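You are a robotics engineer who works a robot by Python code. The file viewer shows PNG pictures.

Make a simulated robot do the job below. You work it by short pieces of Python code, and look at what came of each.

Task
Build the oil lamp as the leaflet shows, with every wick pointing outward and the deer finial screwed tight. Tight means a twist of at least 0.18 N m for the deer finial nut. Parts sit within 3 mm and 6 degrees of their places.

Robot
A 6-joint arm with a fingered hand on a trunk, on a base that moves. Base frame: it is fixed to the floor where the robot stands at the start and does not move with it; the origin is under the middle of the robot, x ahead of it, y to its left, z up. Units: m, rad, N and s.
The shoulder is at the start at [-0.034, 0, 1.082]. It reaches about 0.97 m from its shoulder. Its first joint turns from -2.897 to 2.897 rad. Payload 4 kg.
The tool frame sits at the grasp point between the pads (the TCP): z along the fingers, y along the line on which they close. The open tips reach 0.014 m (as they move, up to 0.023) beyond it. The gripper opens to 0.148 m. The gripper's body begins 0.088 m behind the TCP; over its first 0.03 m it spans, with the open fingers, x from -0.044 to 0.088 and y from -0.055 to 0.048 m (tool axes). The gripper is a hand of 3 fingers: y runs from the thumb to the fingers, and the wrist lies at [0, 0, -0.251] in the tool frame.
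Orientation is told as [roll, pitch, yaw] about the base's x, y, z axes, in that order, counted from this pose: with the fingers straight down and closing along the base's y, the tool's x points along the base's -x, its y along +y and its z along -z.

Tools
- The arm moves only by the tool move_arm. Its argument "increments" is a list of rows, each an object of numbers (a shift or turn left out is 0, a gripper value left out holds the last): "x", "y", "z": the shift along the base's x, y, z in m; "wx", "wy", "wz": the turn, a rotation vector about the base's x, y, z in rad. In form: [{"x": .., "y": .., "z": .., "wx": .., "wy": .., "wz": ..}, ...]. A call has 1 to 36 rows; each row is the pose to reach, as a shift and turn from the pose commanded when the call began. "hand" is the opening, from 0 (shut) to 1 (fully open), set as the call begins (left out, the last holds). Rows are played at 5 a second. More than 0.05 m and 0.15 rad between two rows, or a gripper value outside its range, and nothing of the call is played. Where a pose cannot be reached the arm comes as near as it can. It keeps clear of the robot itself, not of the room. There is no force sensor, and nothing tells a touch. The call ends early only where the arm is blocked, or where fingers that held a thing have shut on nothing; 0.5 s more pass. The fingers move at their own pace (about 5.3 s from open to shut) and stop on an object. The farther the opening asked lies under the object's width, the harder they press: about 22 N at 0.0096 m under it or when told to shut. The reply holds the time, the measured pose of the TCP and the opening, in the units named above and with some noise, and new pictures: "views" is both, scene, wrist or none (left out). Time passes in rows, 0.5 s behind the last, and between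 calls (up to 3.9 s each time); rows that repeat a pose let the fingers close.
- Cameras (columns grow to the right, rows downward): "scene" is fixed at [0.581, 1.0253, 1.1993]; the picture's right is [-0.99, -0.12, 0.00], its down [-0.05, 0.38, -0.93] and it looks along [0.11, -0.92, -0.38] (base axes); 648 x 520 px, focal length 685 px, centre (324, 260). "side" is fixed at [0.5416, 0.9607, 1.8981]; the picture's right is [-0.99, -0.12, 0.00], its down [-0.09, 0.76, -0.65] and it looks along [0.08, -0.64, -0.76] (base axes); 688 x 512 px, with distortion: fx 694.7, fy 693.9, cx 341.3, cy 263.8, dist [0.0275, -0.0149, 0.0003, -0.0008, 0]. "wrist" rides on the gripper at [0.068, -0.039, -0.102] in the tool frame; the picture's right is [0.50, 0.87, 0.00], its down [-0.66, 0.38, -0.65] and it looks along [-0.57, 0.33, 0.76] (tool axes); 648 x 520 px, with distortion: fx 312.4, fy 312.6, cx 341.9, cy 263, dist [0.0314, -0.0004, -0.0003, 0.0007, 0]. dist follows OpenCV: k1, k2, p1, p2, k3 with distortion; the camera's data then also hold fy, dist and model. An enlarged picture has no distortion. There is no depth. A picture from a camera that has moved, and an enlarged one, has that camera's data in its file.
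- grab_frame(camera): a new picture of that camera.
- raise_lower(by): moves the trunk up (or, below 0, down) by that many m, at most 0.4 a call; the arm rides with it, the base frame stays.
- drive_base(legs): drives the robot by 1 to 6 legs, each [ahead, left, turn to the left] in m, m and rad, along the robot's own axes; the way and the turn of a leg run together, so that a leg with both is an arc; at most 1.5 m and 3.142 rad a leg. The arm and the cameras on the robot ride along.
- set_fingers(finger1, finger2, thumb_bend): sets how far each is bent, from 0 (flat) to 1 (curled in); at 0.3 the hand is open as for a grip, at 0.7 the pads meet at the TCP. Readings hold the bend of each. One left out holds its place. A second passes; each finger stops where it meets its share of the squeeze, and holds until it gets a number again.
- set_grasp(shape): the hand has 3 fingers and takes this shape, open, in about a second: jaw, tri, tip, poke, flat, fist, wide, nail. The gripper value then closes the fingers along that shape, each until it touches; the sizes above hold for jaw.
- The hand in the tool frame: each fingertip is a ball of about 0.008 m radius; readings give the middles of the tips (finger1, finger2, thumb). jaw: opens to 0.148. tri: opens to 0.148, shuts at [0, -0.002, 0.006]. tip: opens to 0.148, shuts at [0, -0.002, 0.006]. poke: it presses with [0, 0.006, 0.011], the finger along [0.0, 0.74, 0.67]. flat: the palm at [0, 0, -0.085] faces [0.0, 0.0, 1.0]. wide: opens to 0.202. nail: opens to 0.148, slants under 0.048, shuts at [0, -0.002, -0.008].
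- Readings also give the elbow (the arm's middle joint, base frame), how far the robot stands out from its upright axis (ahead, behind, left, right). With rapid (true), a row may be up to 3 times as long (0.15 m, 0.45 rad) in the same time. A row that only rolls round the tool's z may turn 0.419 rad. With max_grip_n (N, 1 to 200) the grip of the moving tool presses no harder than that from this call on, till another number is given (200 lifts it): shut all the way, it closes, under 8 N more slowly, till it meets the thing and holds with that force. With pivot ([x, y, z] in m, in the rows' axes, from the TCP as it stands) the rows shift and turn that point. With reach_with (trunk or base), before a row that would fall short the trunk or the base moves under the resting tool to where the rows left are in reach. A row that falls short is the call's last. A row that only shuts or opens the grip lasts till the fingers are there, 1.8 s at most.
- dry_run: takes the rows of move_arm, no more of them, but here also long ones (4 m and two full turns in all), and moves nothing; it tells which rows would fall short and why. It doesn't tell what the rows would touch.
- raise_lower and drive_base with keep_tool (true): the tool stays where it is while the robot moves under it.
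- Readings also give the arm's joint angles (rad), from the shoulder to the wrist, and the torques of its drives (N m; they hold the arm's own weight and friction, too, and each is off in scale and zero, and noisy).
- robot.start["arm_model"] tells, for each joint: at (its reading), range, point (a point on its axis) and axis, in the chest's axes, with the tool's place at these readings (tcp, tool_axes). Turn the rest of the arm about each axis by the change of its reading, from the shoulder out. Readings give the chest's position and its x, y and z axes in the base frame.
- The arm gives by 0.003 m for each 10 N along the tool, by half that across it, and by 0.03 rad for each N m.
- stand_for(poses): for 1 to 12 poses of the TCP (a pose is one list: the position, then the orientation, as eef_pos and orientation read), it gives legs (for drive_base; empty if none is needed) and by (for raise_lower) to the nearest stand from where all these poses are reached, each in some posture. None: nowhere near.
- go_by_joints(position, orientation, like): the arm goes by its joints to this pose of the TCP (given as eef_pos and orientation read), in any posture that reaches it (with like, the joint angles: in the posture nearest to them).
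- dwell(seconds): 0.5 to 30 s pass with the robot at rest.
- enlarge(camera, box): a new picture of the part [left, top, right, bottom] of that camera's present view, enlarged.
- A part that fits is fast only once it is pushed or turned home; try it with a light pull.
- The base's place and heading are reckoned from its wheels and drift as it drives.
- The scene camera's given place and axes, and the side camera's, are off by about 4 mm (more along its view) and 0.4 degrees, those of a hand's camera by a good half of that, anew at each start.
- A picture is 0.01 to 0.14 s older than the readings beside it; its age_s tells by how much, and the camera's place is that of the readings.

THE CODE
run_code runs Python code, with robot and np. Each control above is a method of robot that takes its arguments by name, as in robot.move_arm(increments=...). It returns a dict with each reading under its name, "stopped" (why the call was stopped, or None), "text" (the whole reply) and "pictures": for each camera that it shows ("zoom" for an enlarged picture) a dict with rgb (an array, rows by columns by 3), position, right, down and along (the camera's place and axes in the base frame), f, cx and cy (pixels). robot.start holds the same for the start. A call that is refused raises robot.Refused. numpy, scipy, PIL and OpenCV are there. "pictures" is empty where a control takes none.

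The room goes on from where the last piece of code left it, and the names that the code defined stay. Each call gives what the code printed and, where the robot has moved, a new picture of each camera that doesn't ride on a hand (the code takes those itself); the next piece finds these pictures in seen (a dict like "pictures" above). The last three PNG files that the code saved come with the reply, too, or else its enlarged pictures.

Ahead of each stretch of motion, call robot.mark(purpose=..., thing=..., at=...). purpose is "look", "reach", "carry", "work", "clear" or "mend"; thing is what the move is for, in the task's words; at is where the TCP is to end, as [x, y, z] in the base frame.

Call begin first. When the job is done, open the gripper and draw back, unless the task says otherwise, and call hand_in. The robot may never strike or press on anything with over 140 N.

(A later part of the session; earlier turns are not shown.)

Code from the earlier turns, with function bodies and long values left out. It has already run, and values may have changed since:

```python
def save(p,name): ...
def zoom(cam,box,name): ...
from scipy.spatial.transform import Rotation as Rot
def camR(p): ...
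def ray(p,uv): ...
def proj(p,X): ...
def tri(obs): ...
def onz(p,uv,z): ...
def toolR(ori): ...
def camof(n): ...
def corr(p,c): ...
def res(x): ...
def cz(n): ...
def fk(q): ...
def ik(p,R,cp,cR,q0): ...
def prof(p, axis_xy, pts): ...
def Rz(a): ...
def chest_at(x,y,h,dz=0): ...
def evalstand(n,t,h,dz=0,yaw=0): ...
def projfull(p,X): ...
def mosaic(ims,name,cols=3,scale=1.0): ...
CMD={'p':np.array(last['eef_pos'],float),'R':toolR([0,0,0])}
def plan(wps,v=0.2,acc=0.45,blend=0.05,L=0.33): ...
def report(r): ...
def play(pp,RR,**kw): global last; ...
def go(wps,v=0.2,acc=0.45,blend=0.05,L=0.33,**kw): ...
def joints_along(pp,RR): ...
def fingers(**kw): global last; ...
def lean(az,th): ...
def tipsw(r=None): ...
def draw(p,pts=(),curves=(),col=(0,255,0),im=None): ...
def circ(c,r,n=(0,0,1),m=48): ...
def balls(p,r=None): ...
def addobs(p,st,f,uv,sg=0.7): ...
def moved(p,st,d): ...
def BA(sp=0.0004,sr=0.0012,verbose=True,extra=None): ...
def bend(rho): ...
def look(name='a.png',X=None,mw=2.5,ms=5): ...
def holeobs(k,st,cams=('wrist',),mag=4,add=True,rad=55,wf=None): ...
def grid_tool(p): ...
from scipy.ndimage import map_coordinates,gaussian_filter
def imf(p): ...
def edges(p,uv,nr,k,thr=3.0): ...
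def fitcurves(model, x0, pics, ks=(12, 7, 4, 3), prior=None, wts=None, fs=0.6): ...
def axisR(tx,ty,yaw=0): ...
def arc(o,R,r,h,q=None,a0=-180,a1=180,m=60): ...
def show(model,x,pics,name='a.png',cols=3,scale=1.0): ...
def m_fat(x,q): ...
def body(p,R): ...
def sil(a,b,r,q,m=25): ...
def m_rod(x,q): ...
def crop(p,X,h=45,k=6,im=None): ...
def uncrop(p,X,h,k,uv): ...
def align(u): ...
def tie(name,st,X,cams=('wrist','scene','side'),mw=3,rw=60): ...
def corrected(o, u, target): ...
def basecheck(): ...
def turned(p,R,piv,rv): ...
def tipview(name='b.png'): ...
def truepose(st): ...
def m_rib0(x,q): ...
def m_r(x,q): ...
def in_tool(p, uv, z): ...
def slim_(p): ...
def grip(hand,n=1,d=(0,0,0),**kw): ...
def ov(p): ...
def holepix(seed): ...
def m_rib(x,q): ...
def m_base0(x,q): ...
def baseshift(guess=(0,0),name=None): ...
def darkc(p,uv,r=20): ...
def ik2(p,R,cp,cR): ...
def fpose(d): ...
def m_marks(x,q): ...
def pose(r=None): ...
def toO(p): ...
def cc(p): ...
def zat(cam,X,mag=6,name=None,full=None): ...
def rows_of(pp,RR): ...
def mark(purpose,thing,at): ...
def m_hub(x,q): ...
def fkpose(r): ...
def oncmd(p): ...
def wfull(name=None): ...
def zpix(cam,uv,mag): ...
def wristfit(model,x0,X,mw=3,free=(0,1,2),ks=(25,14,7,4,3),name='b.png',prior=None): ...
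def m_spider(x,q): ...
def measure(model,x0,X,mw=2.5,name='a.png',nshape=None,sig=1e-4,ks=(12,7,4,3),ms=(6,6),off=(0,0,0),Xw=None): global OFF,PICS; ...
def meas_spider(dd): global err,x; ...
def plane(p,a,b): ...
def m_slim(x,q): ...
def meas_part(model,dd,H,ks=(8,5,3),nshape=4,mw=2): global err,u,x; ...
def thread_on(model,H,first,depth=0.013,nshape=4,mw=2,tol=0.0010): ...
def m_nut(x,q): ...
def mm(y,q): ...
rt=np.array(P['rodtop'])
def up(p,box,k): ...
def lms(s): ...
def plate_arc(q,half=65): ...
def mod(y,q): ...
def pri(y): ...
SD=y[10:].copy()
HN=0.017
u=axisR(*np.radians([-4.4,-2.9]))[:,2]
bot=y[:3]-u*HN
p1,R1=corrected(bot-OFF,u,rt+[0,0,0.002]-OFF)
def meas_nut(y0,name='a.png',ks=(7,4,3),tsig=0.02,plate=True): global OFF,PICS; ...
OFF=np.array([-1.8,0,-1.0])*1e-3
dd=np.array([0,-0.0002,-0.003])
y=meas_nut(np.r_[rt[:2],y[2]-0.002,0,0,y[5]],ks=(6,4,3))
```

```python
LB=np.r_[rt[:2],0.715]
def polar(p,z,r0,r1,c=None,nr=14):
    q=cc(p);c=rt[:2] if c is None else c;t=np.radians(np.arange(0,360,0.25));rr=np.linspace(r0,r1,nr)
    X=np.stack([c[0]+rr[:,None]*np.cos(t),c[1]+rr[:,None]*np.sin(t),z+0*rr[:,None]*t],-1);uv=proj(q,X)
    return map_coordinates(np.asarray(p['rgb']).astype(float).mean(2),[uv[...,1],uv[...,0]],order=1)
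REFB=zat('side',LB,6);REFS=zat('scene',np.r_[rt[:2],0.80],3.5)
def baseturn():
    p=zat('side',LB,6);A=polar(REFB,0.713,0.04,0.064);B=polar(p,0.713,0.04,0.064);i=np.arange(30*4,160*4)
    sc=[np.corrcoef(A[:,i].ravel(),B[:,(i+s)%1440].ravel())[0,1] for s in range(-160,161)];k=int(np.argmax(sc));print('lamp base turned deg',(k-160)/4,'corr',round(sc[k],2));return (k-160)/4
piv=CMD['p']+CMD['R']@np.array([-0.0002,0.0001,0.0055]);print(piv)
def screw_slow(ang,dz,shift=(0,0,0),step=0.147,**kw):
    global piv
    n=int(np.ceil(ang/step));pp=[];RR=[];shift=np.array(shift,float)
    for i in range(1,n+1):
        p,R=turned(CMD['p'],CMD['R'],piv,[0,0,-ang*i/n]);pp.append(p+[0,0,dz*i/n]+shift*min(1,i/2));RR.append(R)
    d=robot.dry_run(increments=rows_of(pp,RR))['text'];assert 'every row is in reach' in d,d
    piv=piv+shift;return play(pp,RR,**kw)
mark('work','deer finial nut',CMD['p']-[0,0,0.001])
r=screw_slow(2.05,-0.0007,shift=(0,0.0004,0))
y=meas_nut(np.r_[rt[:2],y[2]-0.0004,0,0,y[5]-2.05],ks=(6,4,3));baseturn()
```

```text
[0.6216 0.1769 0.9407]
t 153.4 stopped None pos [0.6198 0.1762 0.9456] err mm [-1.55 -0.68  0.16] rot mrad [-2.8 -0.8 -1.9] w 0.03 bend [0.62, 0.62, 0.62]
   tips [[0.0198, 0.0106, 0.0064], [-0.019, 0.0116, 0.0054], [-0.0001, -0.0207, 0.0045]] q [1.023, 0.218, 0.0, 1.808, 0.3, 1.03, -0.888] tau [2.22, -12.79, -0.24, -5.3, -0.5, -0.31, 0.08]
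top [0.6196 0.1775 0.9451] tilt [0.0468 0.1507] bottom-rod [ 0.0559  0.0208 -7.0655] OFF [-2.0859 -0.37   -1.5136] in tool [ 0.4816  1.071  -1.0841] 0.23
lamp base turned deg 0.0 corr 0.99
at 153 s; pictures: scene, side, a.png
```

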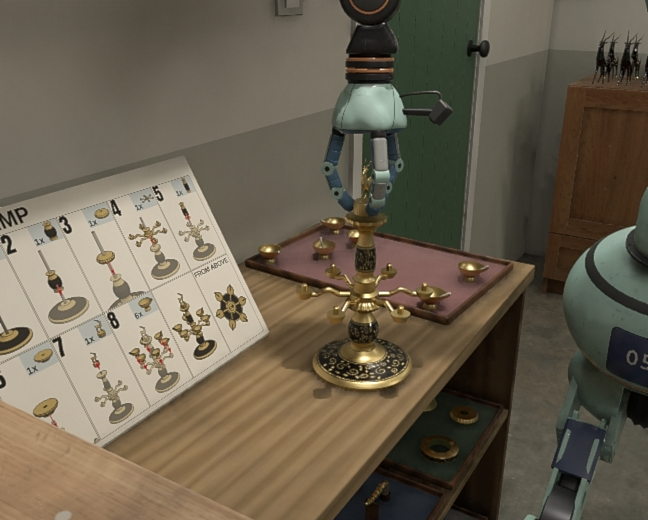

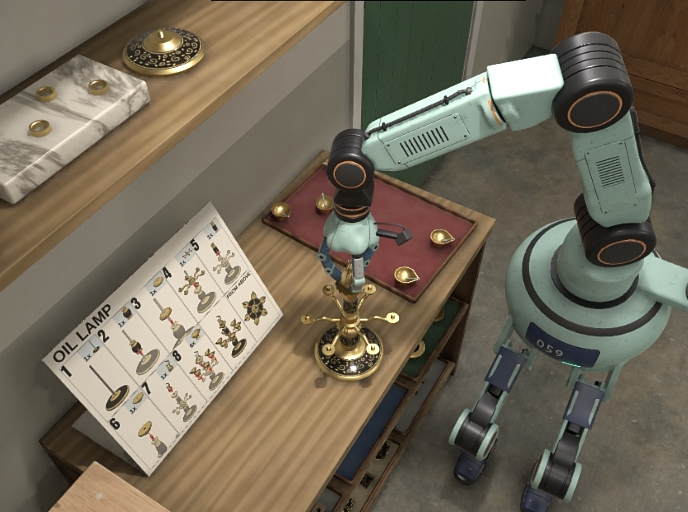

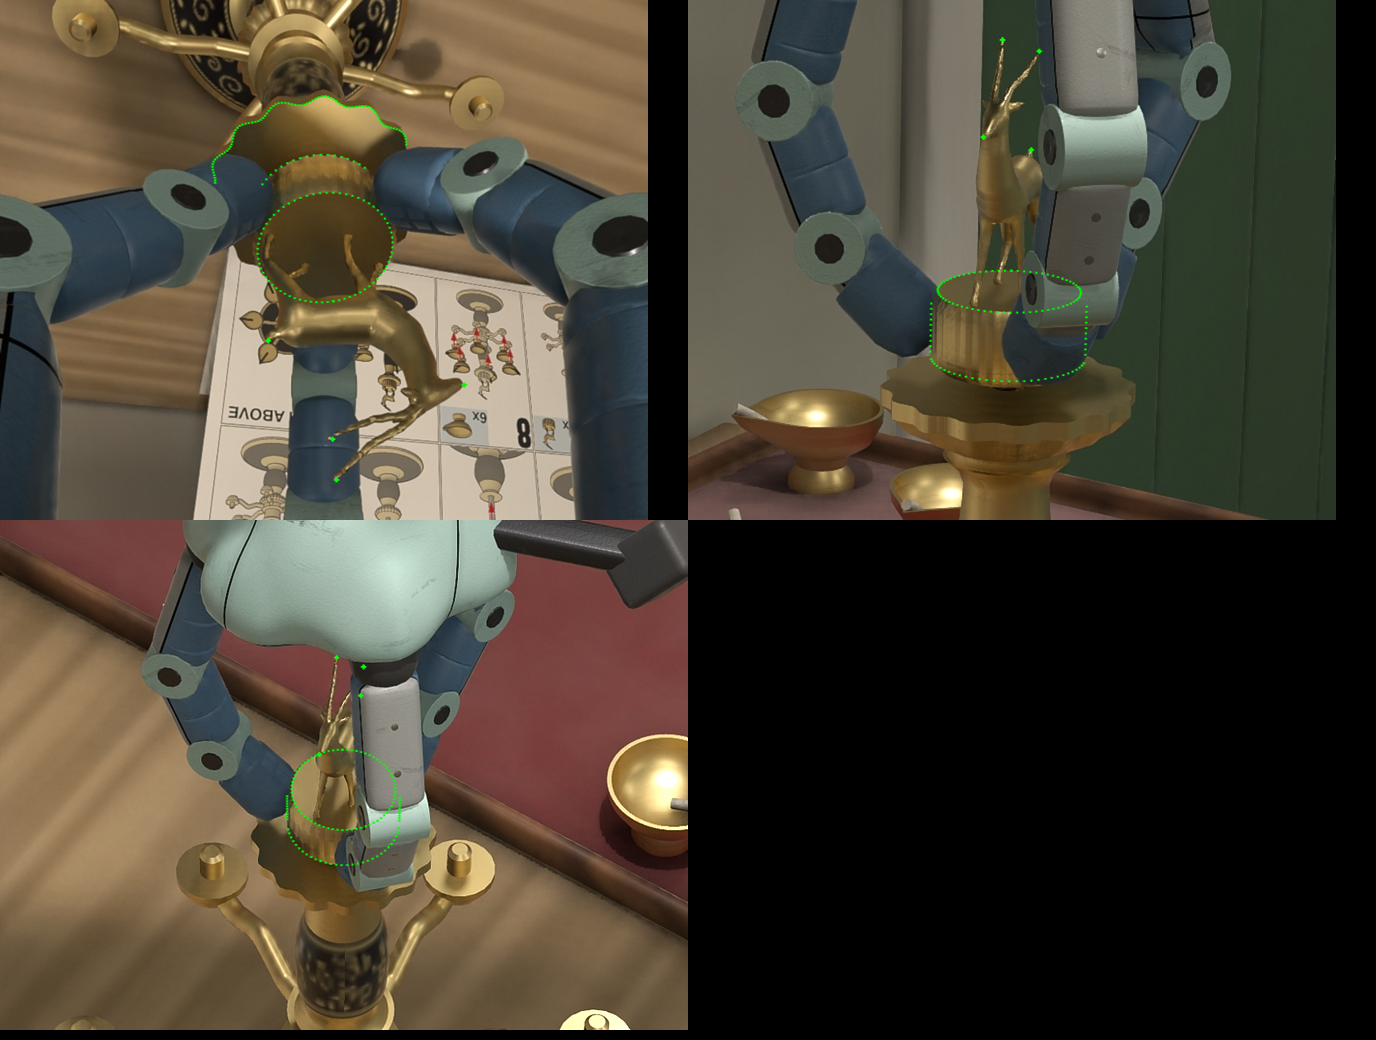

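```python
r=screw_slow(3.67,-0.0007,shift=(-0.0001,0.0004,0))
y=meas_nut(np.r_[rt[:2],y[2]-0.0007,0,0,y[5]-3.67],ks=(6,4,3));baseturn();baseshift()
```

```text
Traceback (most recent call last):
  File "code104", line 1, in <module>
    r=screw_slow(3.67,-0.0007,shift=(-0.0001,0.0004,0))
  File "code103", line 17, in screw_slow
    d=robot.dry_run(increments=rows_of(pp,RR))['text'];assert 'every row is in reach' in d,d
                                                              ^^^^^^^^^^^^^^^^^^^^^^^^^^^^
AssertionError: would fall short: row 22, 23, 24, 25 (row 22: joint 6 at its end (1 is at the shoulder); short by 0.001 m and 0.75 rad; another posture of the arm reaches the last pose; with reach_with the robot looks for a place from which the rows are in reach)
fingertips at the last pose, as now bent (base frame): [[0.618, 0.15, 0.94], [0.604, 0.187, 0.938], [0.641, 0.18, 0.938]]
at 153 s; pictures: scene, side
```

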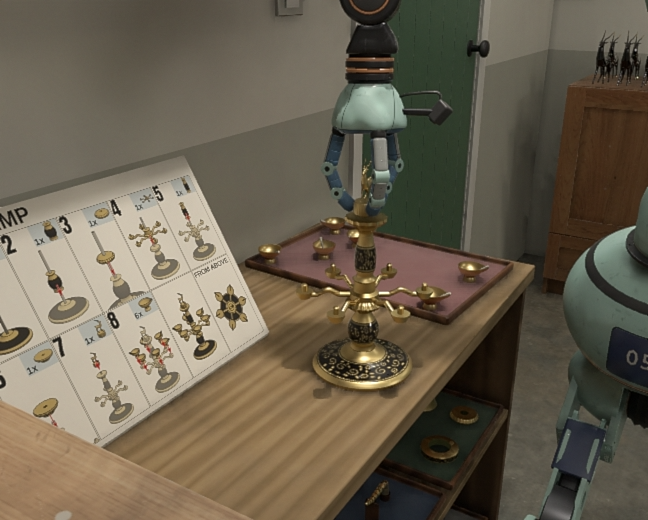

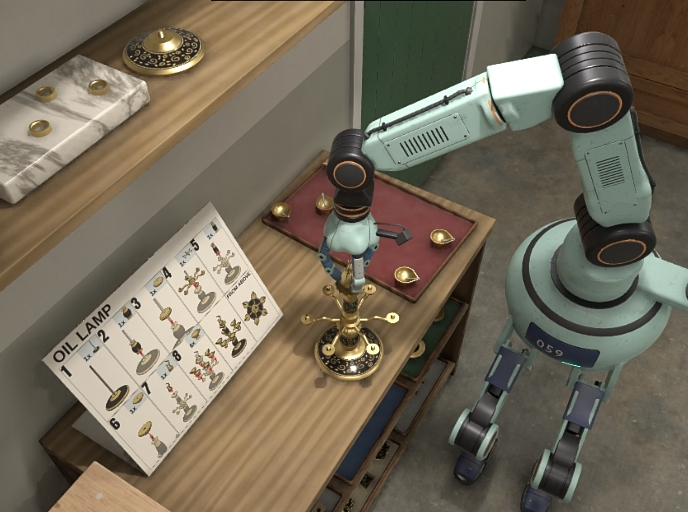

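```python
_rows_of=rows_of
def rows_of(pp,RR):
    rows=_rows_of(pp,RR);prev=np.zeros(3)
    for w in rows:
        v=np.array([w['wx'],w['wy'],w['wz']]);n=np.linalg.norm(v)
        if n>1e-6:
            c=[v/n*(n+2*np.pi*k) for k in(0,-1,1)];v=min(c,key=lambda c:np.linalg.norm(c-prev))
        w['wx'],w['wy'],w['wz']=map(float,v);prev=v
    return rows
r=screw_slow(3.67,-0.0007,shift=(-0.0001,0.0004,0))
y=meas_nut(np.r_[rt[:2],y[2]-0.0007,0,0,y[5]-3.67],ks=(6,4,3));baseturn();baseshift()
```

```text
t 158.8 stopped None pos [0.6216 0.1784 0.9442] err mm [-0.22  0.38 -0.54] rot mrad [-1.8 -2.5 -0. ] w 0.0301 bend [0.63, 0.62, 0.62]
   tips [[0.0186, 0.0102, 0.0047], [-0.0202, 0.0113, 0.0055], [-0.0001, -0.022, 0.005]] q [0.93, 0.248, 0.0, 1.742, 0.093, 1.089, 2.981] tau [2.16, -13.76, 0.11, -4.87, -0.94, 0.0, -0.02]
top [0.6197 0.1776 0.9444] tilt [ 0.1462 -0.0054] bottom-rod [ 0.0568  0.1342 -7.7484] OFF [-1.7367 -1.2596 -1.1134] in tool [-0.8719  0.1764 -0.8462] 0.25
lamp base turned deg 0.0 corr 0.99
base shift mm [-0.03 -0.04] 0.31 310
at 159 s; pictures: scene, side, a.png
```

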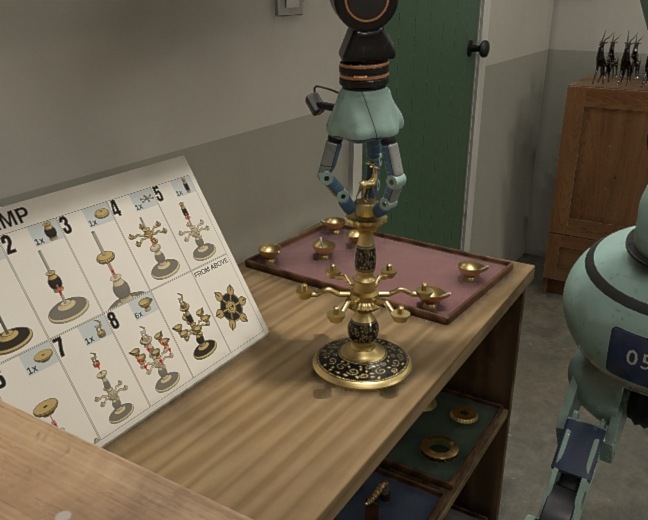

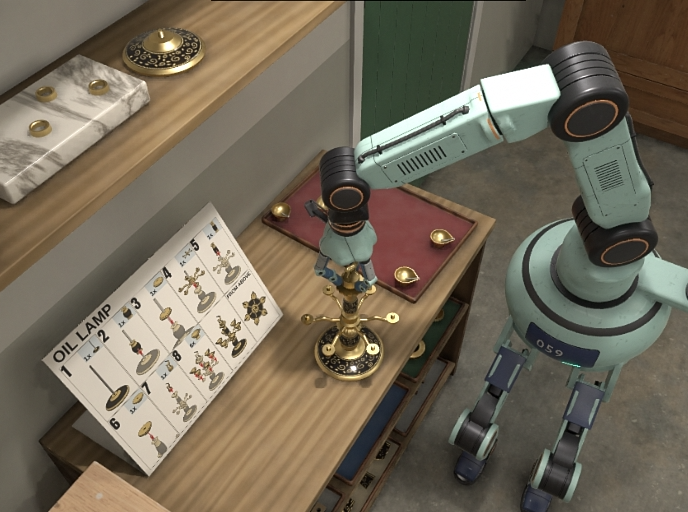

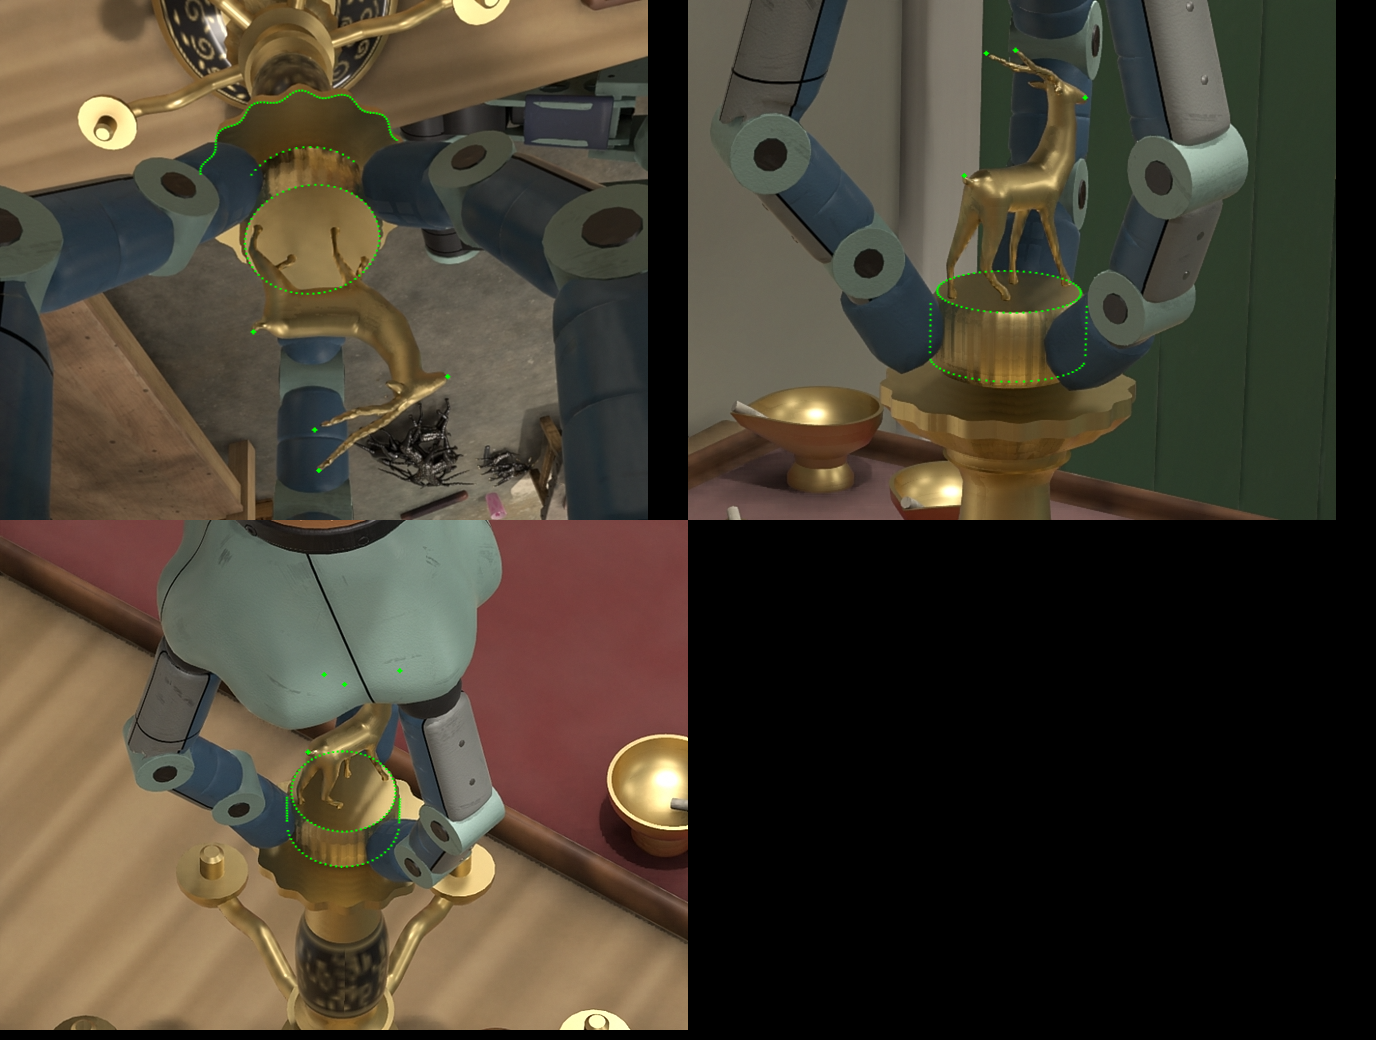

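```python
A0,A1=173.0,-160.0
def rolls(p,a0,a1,step=0.41):
    n=int(np.ceil(abs(np.radians(a1-a0))/step-1e-9))+1;w=np.r_[0.5,np.ones(n-2),0.5] if n>2 else np.ones(n);s=np.cumsum(w)/w.sum()
    return [np.array(p)]*n,[lean(a0+(a1-a0)*k,0) for k in s]
pc=np.array([0.6214,0.1783,0.9450])
pp,RR=rolls(pc,A1,A0);pp=[CMD['p'],pc]+pp;RR=[CMD['R'],lean(A1,0)]+RR
print(np.degrees(Rot.from_matrix(RR[1]@RR[0].T).as_rotvec()))
d=robot.dry_run(increments=rows_of(pp,RR))['text'];print(d)
if 'every row is in reach' in d:
    r=play(pp,RR,hand=0.046/0.148)
    y=meas_nut(np.r_[rt[:2],y[2],0,0,y[5]],ks=(7,4,3))
```

```text
[ 4.7961 -2.1834 -0.268 ]
every row is in reach
fingertips at the last pose, as now bent (base frame): [[0.608, 0.156, 0.94], [0.613, 0.195, 0.939], [0.643, 0.171, 0.94]]
t 163.5 stopped None pos [0.6219 0.1783 0.9444] err mm [ 0.52 -0.02 -0.6 ] rot mrad [-3.5  4.5 -0.1] w 0.0464 bend [0.58, 0.57, 0.57]
   tips [[0.027, 0.0164, 0.0056], [-0.0264, 0.0165, 0.0063], [0.0001, -0.0309, 0.0057]] q [0.97, 0.222, 0.0, 1.789, 0.187, 1.031, -2.918] tau [0.58, -12.95, 0.22, -5.29, -0.18, 0.03, 0.01]
top [0.6196 0.1776 0.9444] tilt [ 0.1155 -0.034 ] bottom-rod [ 0.0346  0.1304 -7.7425] OFF [-1.1803 -1.6463 -1.4109] in tool [-0.8179  0.6981 -0.8366] 0.21
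at 163 s; pictures: scene, side, a.png
```

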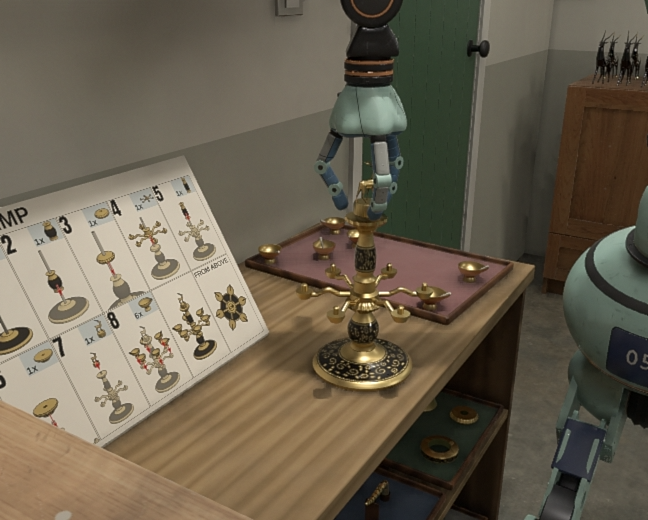

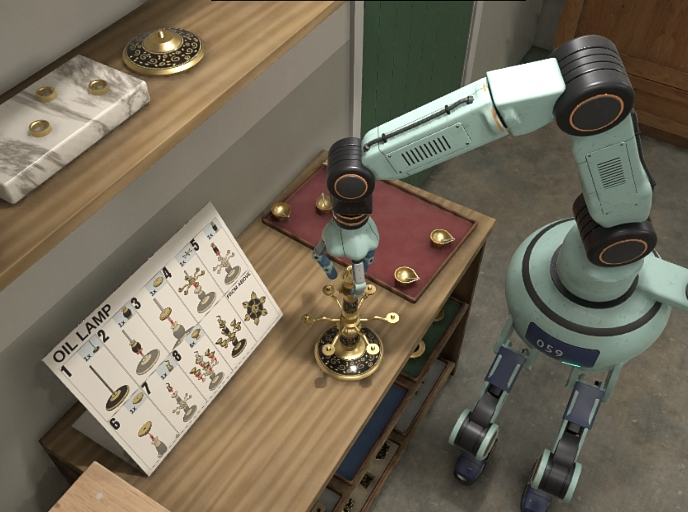

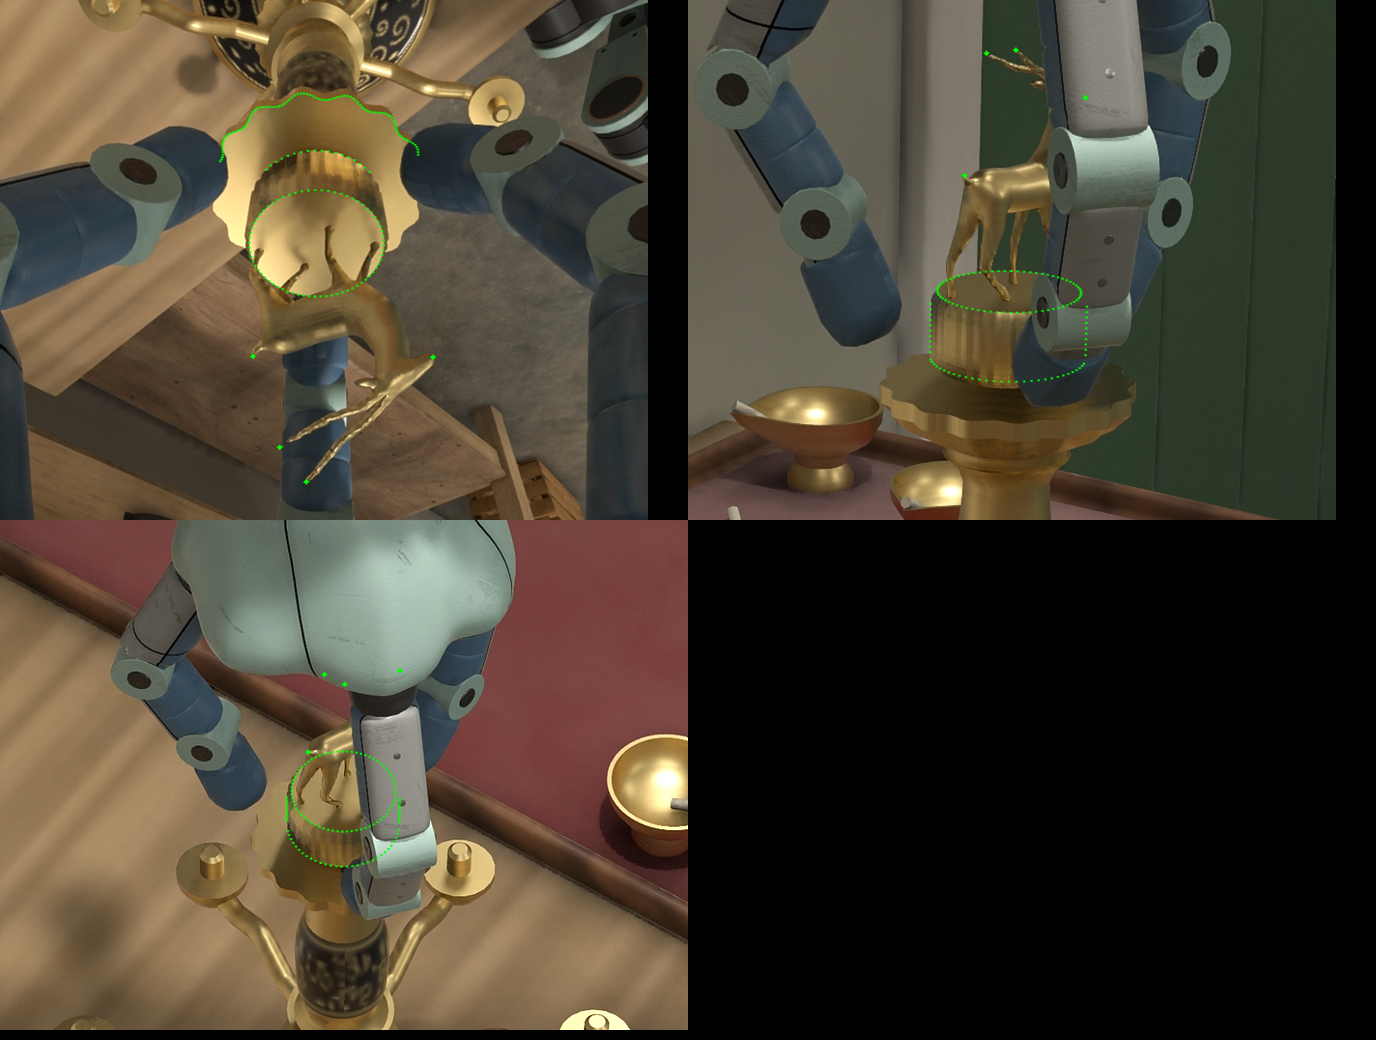

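```python
def stroke(a0,a1,gn=10,step=0.41):
    p0=CMD['p'].copy();pp,RR=rolls(p0,a0,a1,step);n=len(pp);dz=-0.00125*(a0-a1)/360
    p1=[p0]+[p0+[0,0,dz*(i+1)/n] for i in range(n)]
    try: return play(p1,[CMD['R']]+RR,hand=0,max_grip_n=gn)
    except robot.Refused as e:
        print('refused',e);return play([p0]+pp,[CMD['R']]+RR,hand=0,max_grip_n=gn)
r=stroke(A0,A1)
y=meas_nut(np.r_[rt[:2],y[2]-0.00115,0,0,y[5]-np.radians(A0-A1)],ks=(6,4,3));baseturn();baseshift()
```

```text
t 168.5 stopped None pos [0.6219 0.1786 0.9434] err mm [ 0.51  0.28 -0.44] rot mrad [3.1 3.3 3.6] w 0.0282 bend [0.62, 0.62, 0.62]
   tips [[0.019, 0.0113, 0.0051], [-0.0201, 0.0112, 0.0058], [-0.0007, -0.0213, 0.0054]] q [0.972, 0.223, 0.0, 1.791, 0.195, 1.026, 2.885] tau [0.94, -14.17, -0.13, -6.01, 0.06, 0.11, 0.01]
top [0.6196 0.1776 0.9433] tilt [ 0.1203 -0.0455] bottom-rod [ 0.0296  0.1568 -8.8824] OFF [-0.9063 -0.9375 -1.8612] in tool [-0.4963  0.7461 -1.3033] 0.18
lamp base turned deg 0.0 corr 0.99
base shift mm [-0.02 -0.02] 0.29 316
at 169 s; pictures: scene, side, a.png
```

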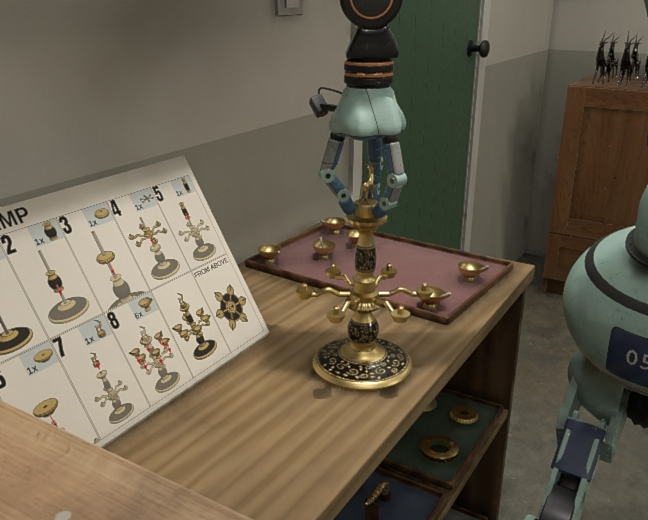

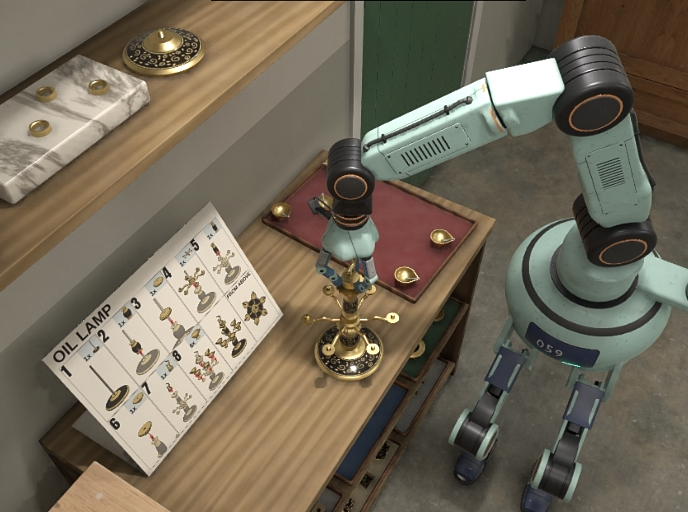

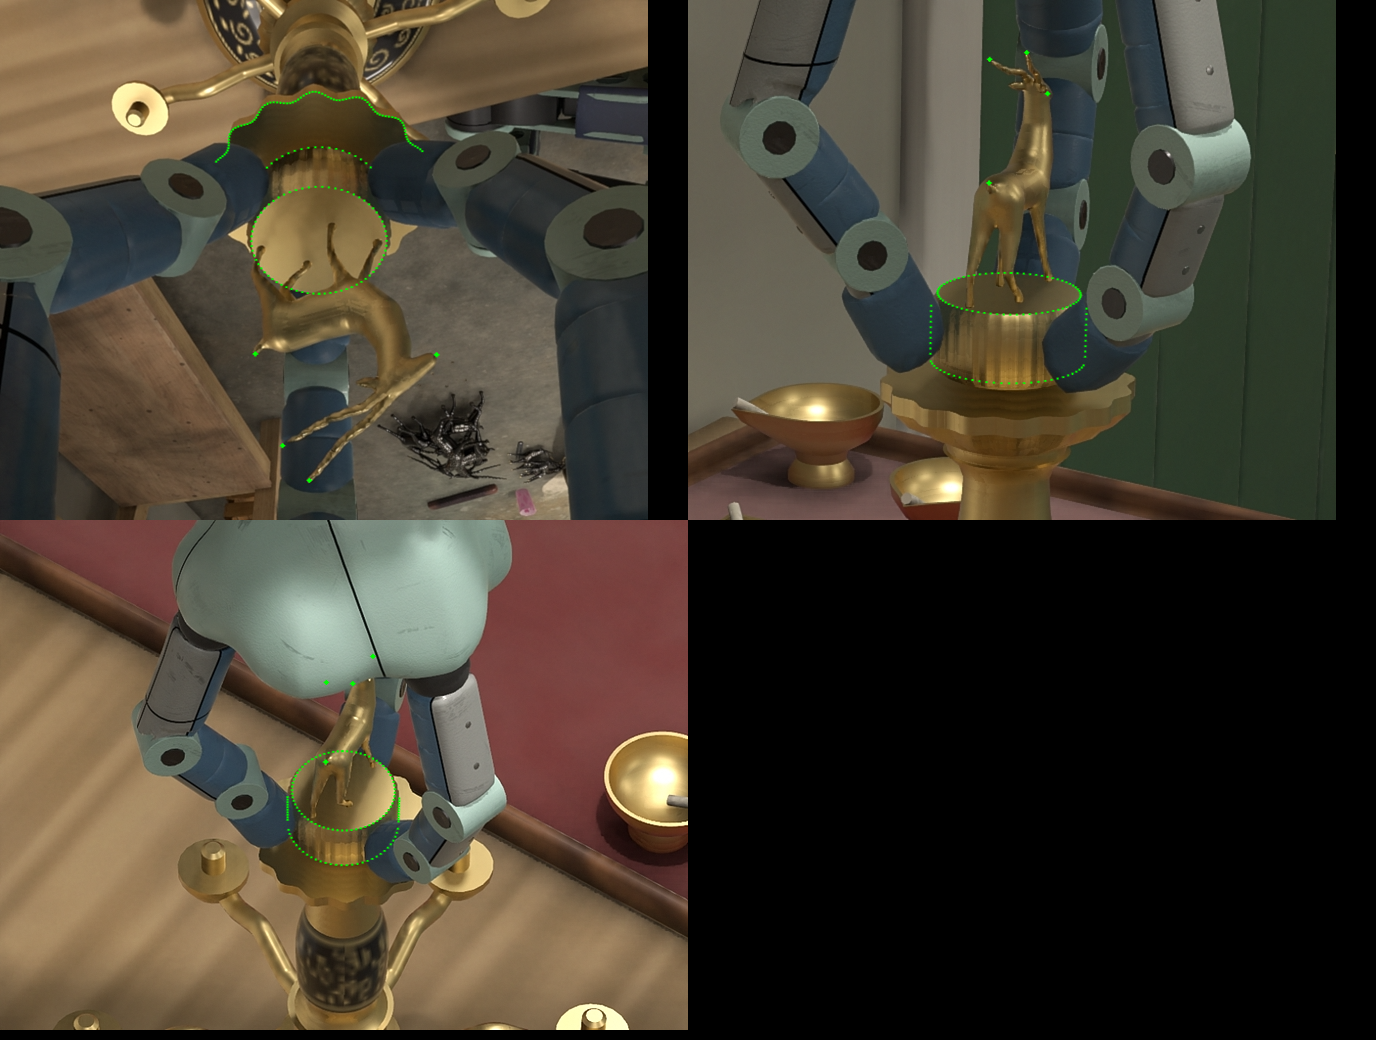

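```python
def windback(a1,a0,dz=0.0,w=0.044):
    p0=CMD['p'].copy();pp,RR=rolls(p0,a1,a0);n=len(pp)
    return play([p0]+[p0+[0,0,dz*(i+1)/n] for i in range(n)],[CMD['R']]+RR,hand=w/0.148)
r=windback(A1,A0,0.0011)
r=stroke(A0,A1)
y=meas_nut(np.r_[rt[:2],y[2]-0.00115,0,0,y[5]-np.radians(A0-A1)],ks=(6,4,3));baseturn();baseshift()
```

```text
t 173.4 stopped None pos [0.6214 0.1789 0.9462] err mm [0.01 0.58 1.26] rot mrad [0.  0.  2.9] w 0.0434 bend [0.58, 0.58, 0.58]
   tips [[0.026, 0.0152, 0.0059], [-0.026, 0.0149, 0.0061], [-0.0002, -0.03, 0.0062]] q [0.969, 0.218, 0.0, 1.791, 0.188, 1.028, -2.918] tau [0.82, -12.88, -0.21, -5.19, -0.05, 0.1, 0.05]
t 178.2 stopped None pos [0.6204 0.1787 0.9417] err mm [-0.99  0.37 -2.09] rot mrad [ 0.   0.  -4.4] w 0.0297 bend [0.63, 0.63, 0.62]
   tips [[0.0194, 0.0115, 0.0061], [-0.019, 0.0112, 0.0056], [0.0005, -0.0221, 0.0051]] q [0.969, 0.222, 0.0, 1.798, 0.188, 1.021, 2.899] tau [0.56, -13.57, -0.22, -5.56, -0.09, -0.21, 0.03]
top [0.6197 0.1775 0.9421] tilt [0.0913 0.0072] bottom-rod [  0.0685   0.0926 -10.0453] OFF [-1.9654 -1.0521 -2.5125] in tool [-0.1858 -0.3001 -0.848 ] 0.2
lamp base turned deg 0.0 corr 0.99
base shift mm [-0.02 -0.02] 0.29 314
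at 178 s; pictures: scene, side, a.png
```

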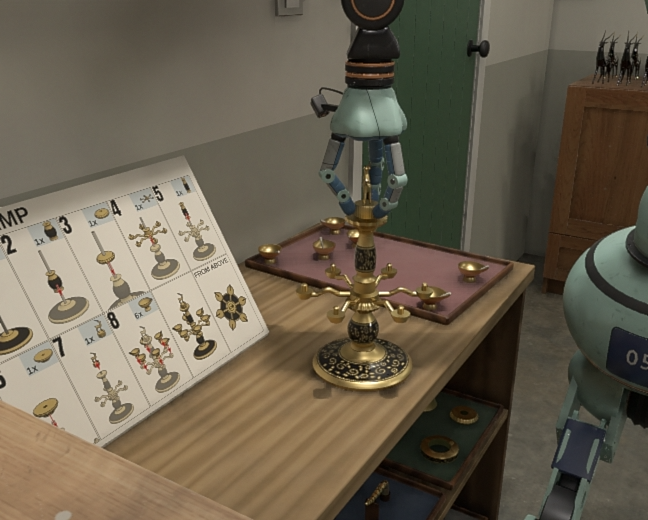

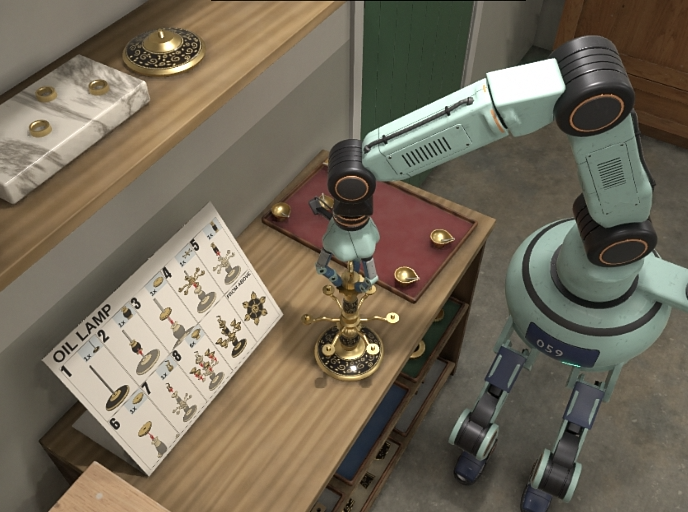

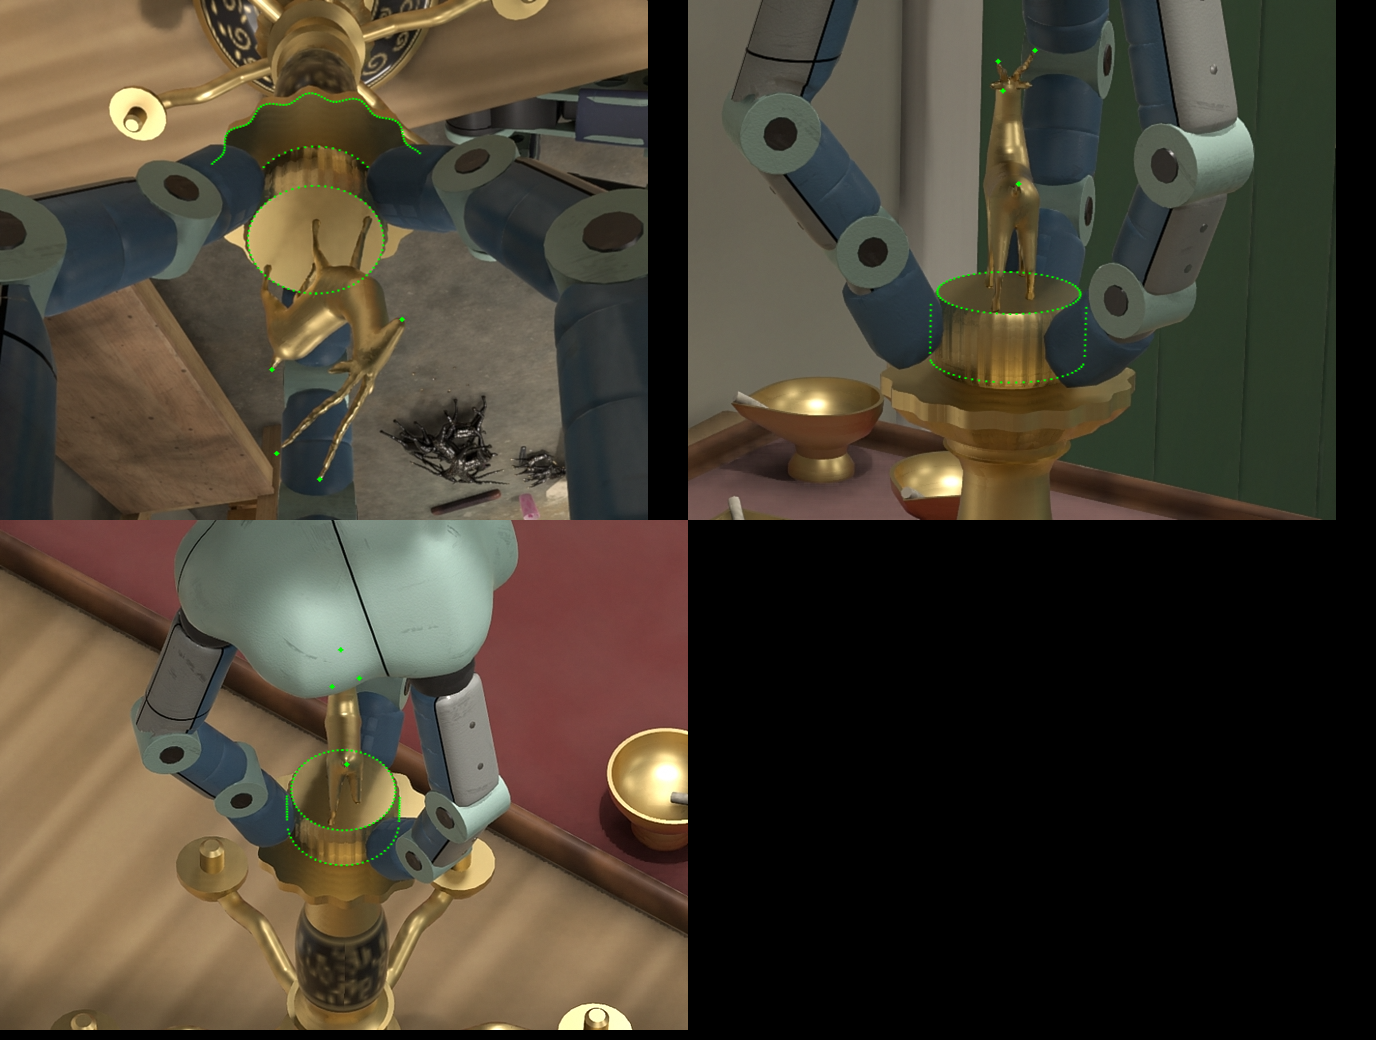

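```python
r=windback(A1,A0,0.0014)
r=stroke(A0,A1,gn=8)
y=meas_nut(np.r_[rt[:2],y[2]-0.00115,0,0,y[5]-np.radians(A0-A1)],ks=(6,4,3));baseturn();baseshift()
```

```text
t 182.7 stopped None pos [0.6217 0.1781 0.9448] err mm [ 0.32 -0.22 -0.39] rot mrad [-1.1 -0.9  2.9] w 0.0441 bend [0.58, 0.58, 0.58]
   tips [[0.0257, 0.0163, 0.0063], [-0.026, 0.0145, 0.0061], [0.0004, -0.0302, 0.006]] q [0.969, 0.218, 0.0, 1.791, 0.187, 1.026, -2.918] tau [0.4, -12.72, -0.09, -5.69, 0.01, 0.26, 0.16]
t 187.4 stopped None pos [0.6202 0.178  0.9443] err mm [-1.18 -0.34  0.27] rot mrad [ 7.6 -0.4 -2.4] w 0.0292 bend [0.62, 0.62, 0.62]
   tips [[0.0191, 0.0118, 0.0058], [-0.0206, 0.0107, 0.0061], [-0.0003, -0.022, 0.0063]] q [0.972, 0.22, 0.0, 1.794, 0.197, 1.023, 2.889] tau [0.67, -13.63, -0.02, -5.72, -0.09, -0.04, 0.02]
top [0.6197 0.1776 0.941 ] tilt [0.2043 0.0154] bottom-rod [  0.0513   0.1721 -11.1679] OFF [-1.1409 -0.7618 -1.54  ] in tool [-0.2664  0.5305  1.491 ] 0.23
lamp base turned deg 0.0 corr 0.99
base shift mm [-0.02 -0.02] 0.3 314
at 187 s; pictures: scene, side, a.png
```

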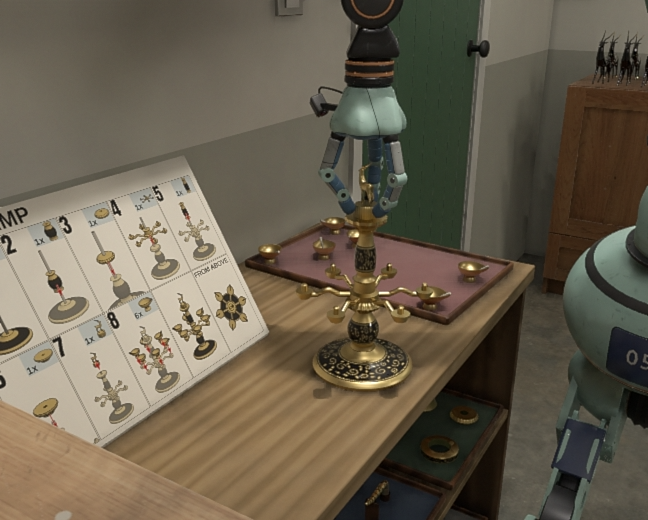

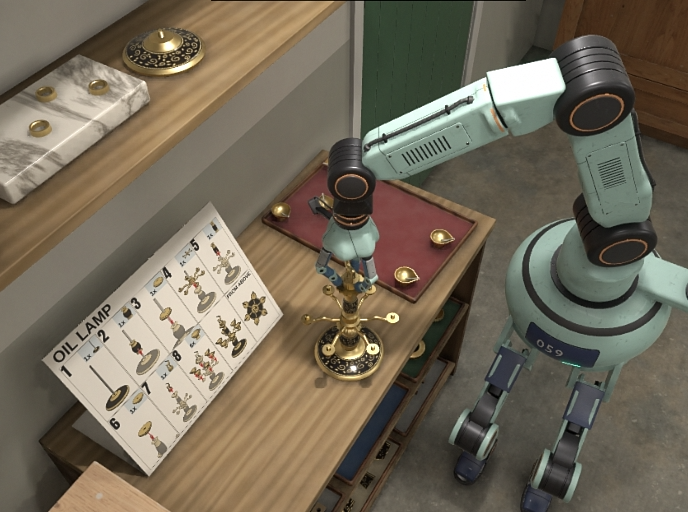

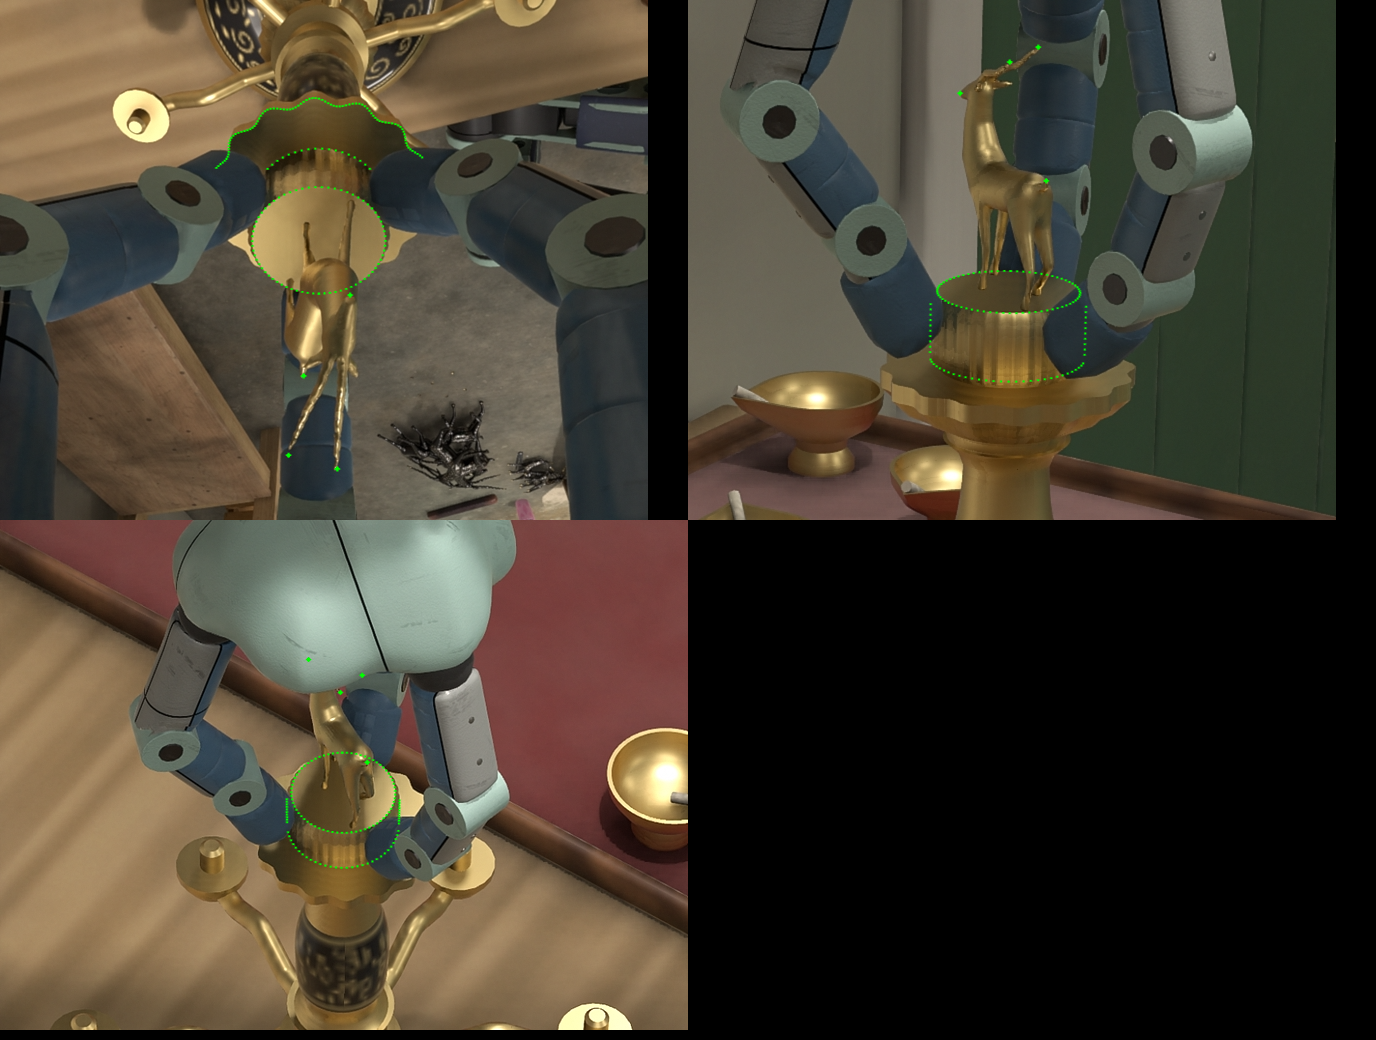

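```python
r=windback(A1,A0,-0.0003)
al=A0-90;r=stroke(A0,al,gn=16);yaw0=y[5]-np.radians(A0);TQ=[(al,r['joint torques'][6],r['joint angles'][6])]
def nudge(deg):
    global al,r
    al-=deg;r=play([CMD['p']-[0,0,0.00125*deg/360]],[lean(al,0)]);TQ.append((al,r['joint torques'][6],r['joint angles'][6]))
for i in range(4):
    if TQ[-1][1]>0.14: break
    nudge(12)
    if abs(baseturn())>1: break
print(TQ)
y=meas_nut(np.r_[rt[:2],y[2]-0.0004,0,0,yaw0+np.radians(al)],ks=(6,4,3));baseturn();baseshift()
```

```text
t 191.9 stopped None pos [0.6191 0.1792 0.9445] err mm [-2.29  0.85  0.77] rot mrad [3.3 2.6 3.9] w 0.0441 bend [0.58, 0.58, 0.58]
   tips [[0.0263, 0.0146, 0.0061], [-0.0269, 0.0149, 0.0062], [0.0001, -0.0302, 0.0055]] q [0.97, 0.22, 0.0, 1.796, 0.194, 1.025, -2.925] tau [0.5, -12.14, -0.23, -5.74, -0.05, 0.08, 0.12]
t 194.5 stopped None pos [0.6201 0.1785 0.9419] err mm [-1.29  0.16 -1.52] rot mrad [-2.   0.2  2.7] w 0.0284 bend [0.62, 0.63, 0.62]
   tips [[0.0193, 0.0121, 0.0055], [-0.0183, 0.0112, 0.005], [-0.0001, -0.0219, 0.0054]] q [0.967, 0.222, 0.0, 1.796, 0.187, 1.021, -1.346] tau [1.15, -14.08, -0.4, -5.72, -0.17, -0.12, 0.07]
t 195.1 stopped None pos [0.6202 0.1781 0.9422] err mm [-1.18 -0.24 -1.18] rot mrad [-1.6  1.6 -1.9] w 0.0283 bend [0.62, 0.63, 0.62]
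   tips [[0.0193, 0.0121, 0.0055], [-0.0183, 0.0112, 0.005], [-0.0001, -0.0219, 0.0054]] q [0.969, 0.222, 0.0, 1.796, 0.187, 1.023, -1.136] tau [1.65, -13.88, 0.19, -6.34, -0.54, -0.02, 0.01]
lamp base turned deg 0.0 corr 0.99
t 195.8 stopped None pos [0.6204 0.1783 0.942 ] err mm [-0.98 -0.03 -1.34] rot mrad [-0.9  0.5  5.6] w 0.0284 bend [0.62, 0.63, 0.62]
   tips [[0.0192, 0.0102, 0.0058], [-0.0178, 0.0106, 0.0045], [-0.0001, -0.0219, 0.0054]] q [0.969, 0.222, 0.0, 1.794, 0.188, 1.023, -0.93] tau [0.75, -13.89, -0.51, -5.77, -0.03, -0.01, 0.07]
lamp base turned deg 0.0 corr 0.99
t 196.9 stopped None pos [0.6205 0.1783 0.9421] err mm [-0.88 -0.03 -1.19] rot mrad [-0.1  2.8  2. ] w 0.0289 bend [0.62, 0.63, 0.62]
   tips [[0.0192, 0.0102, 0.0058], [-0.0189, 0.0111, 0.0049], [-0.0001, -0.0219, 0.0054]] q [0.969, 0.222, 0.0, 1.794, 0.188, 1.023, -0.719] tau [1.03, -13.94, -0.22, -5.83, -0.11, 0.12, 0.0]
lamp base turned deg 0.0 corr 1.0
t 197.5 stopped None pos [0.6203 0.1782 0.9422] err mm [-1.08 -0.13 -1.05] rot mrad [-0.6  0.8  3.4] w 0.029 bend [0.62, 0.63, 0.62]
   tips [[0.0192, 0.0102, 0.0058], [-0.0189, 0.0111, 0.0049], [-0.0001, -0.0219, 0.0054]] q [0.969, 0.222, 0.0, 1.796, 0.188, 1.023, -0.511] tau [0.78, -14.12, 0.17, -4.83, 0.1, 0.46, 0.04]
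lamp base turned deg 0.0 corr 0.98
[(83.0, 0.07, -1.346), (71.0, 0.01, -1.136), (59.0, 0.07, -0.93), (47.0, 0.0, -0.719), (35.0, 0.04, -0.511)]
top [0.6196 0.1776 0.9405] tilt [0.0287 0.1993] bottom-rod [  0.0628   0.1151 -11.645 ] OFF [-1.18   -0.4405 -1.4846] in tool [ 0.1303 -0.6304  1.2443] 0.29
lamp base turned deg 0.0 corr 0.98
base shift mm [-0.02 -0.01] 0.28 308
at 197 s; pictures: scene, side, a.png
```

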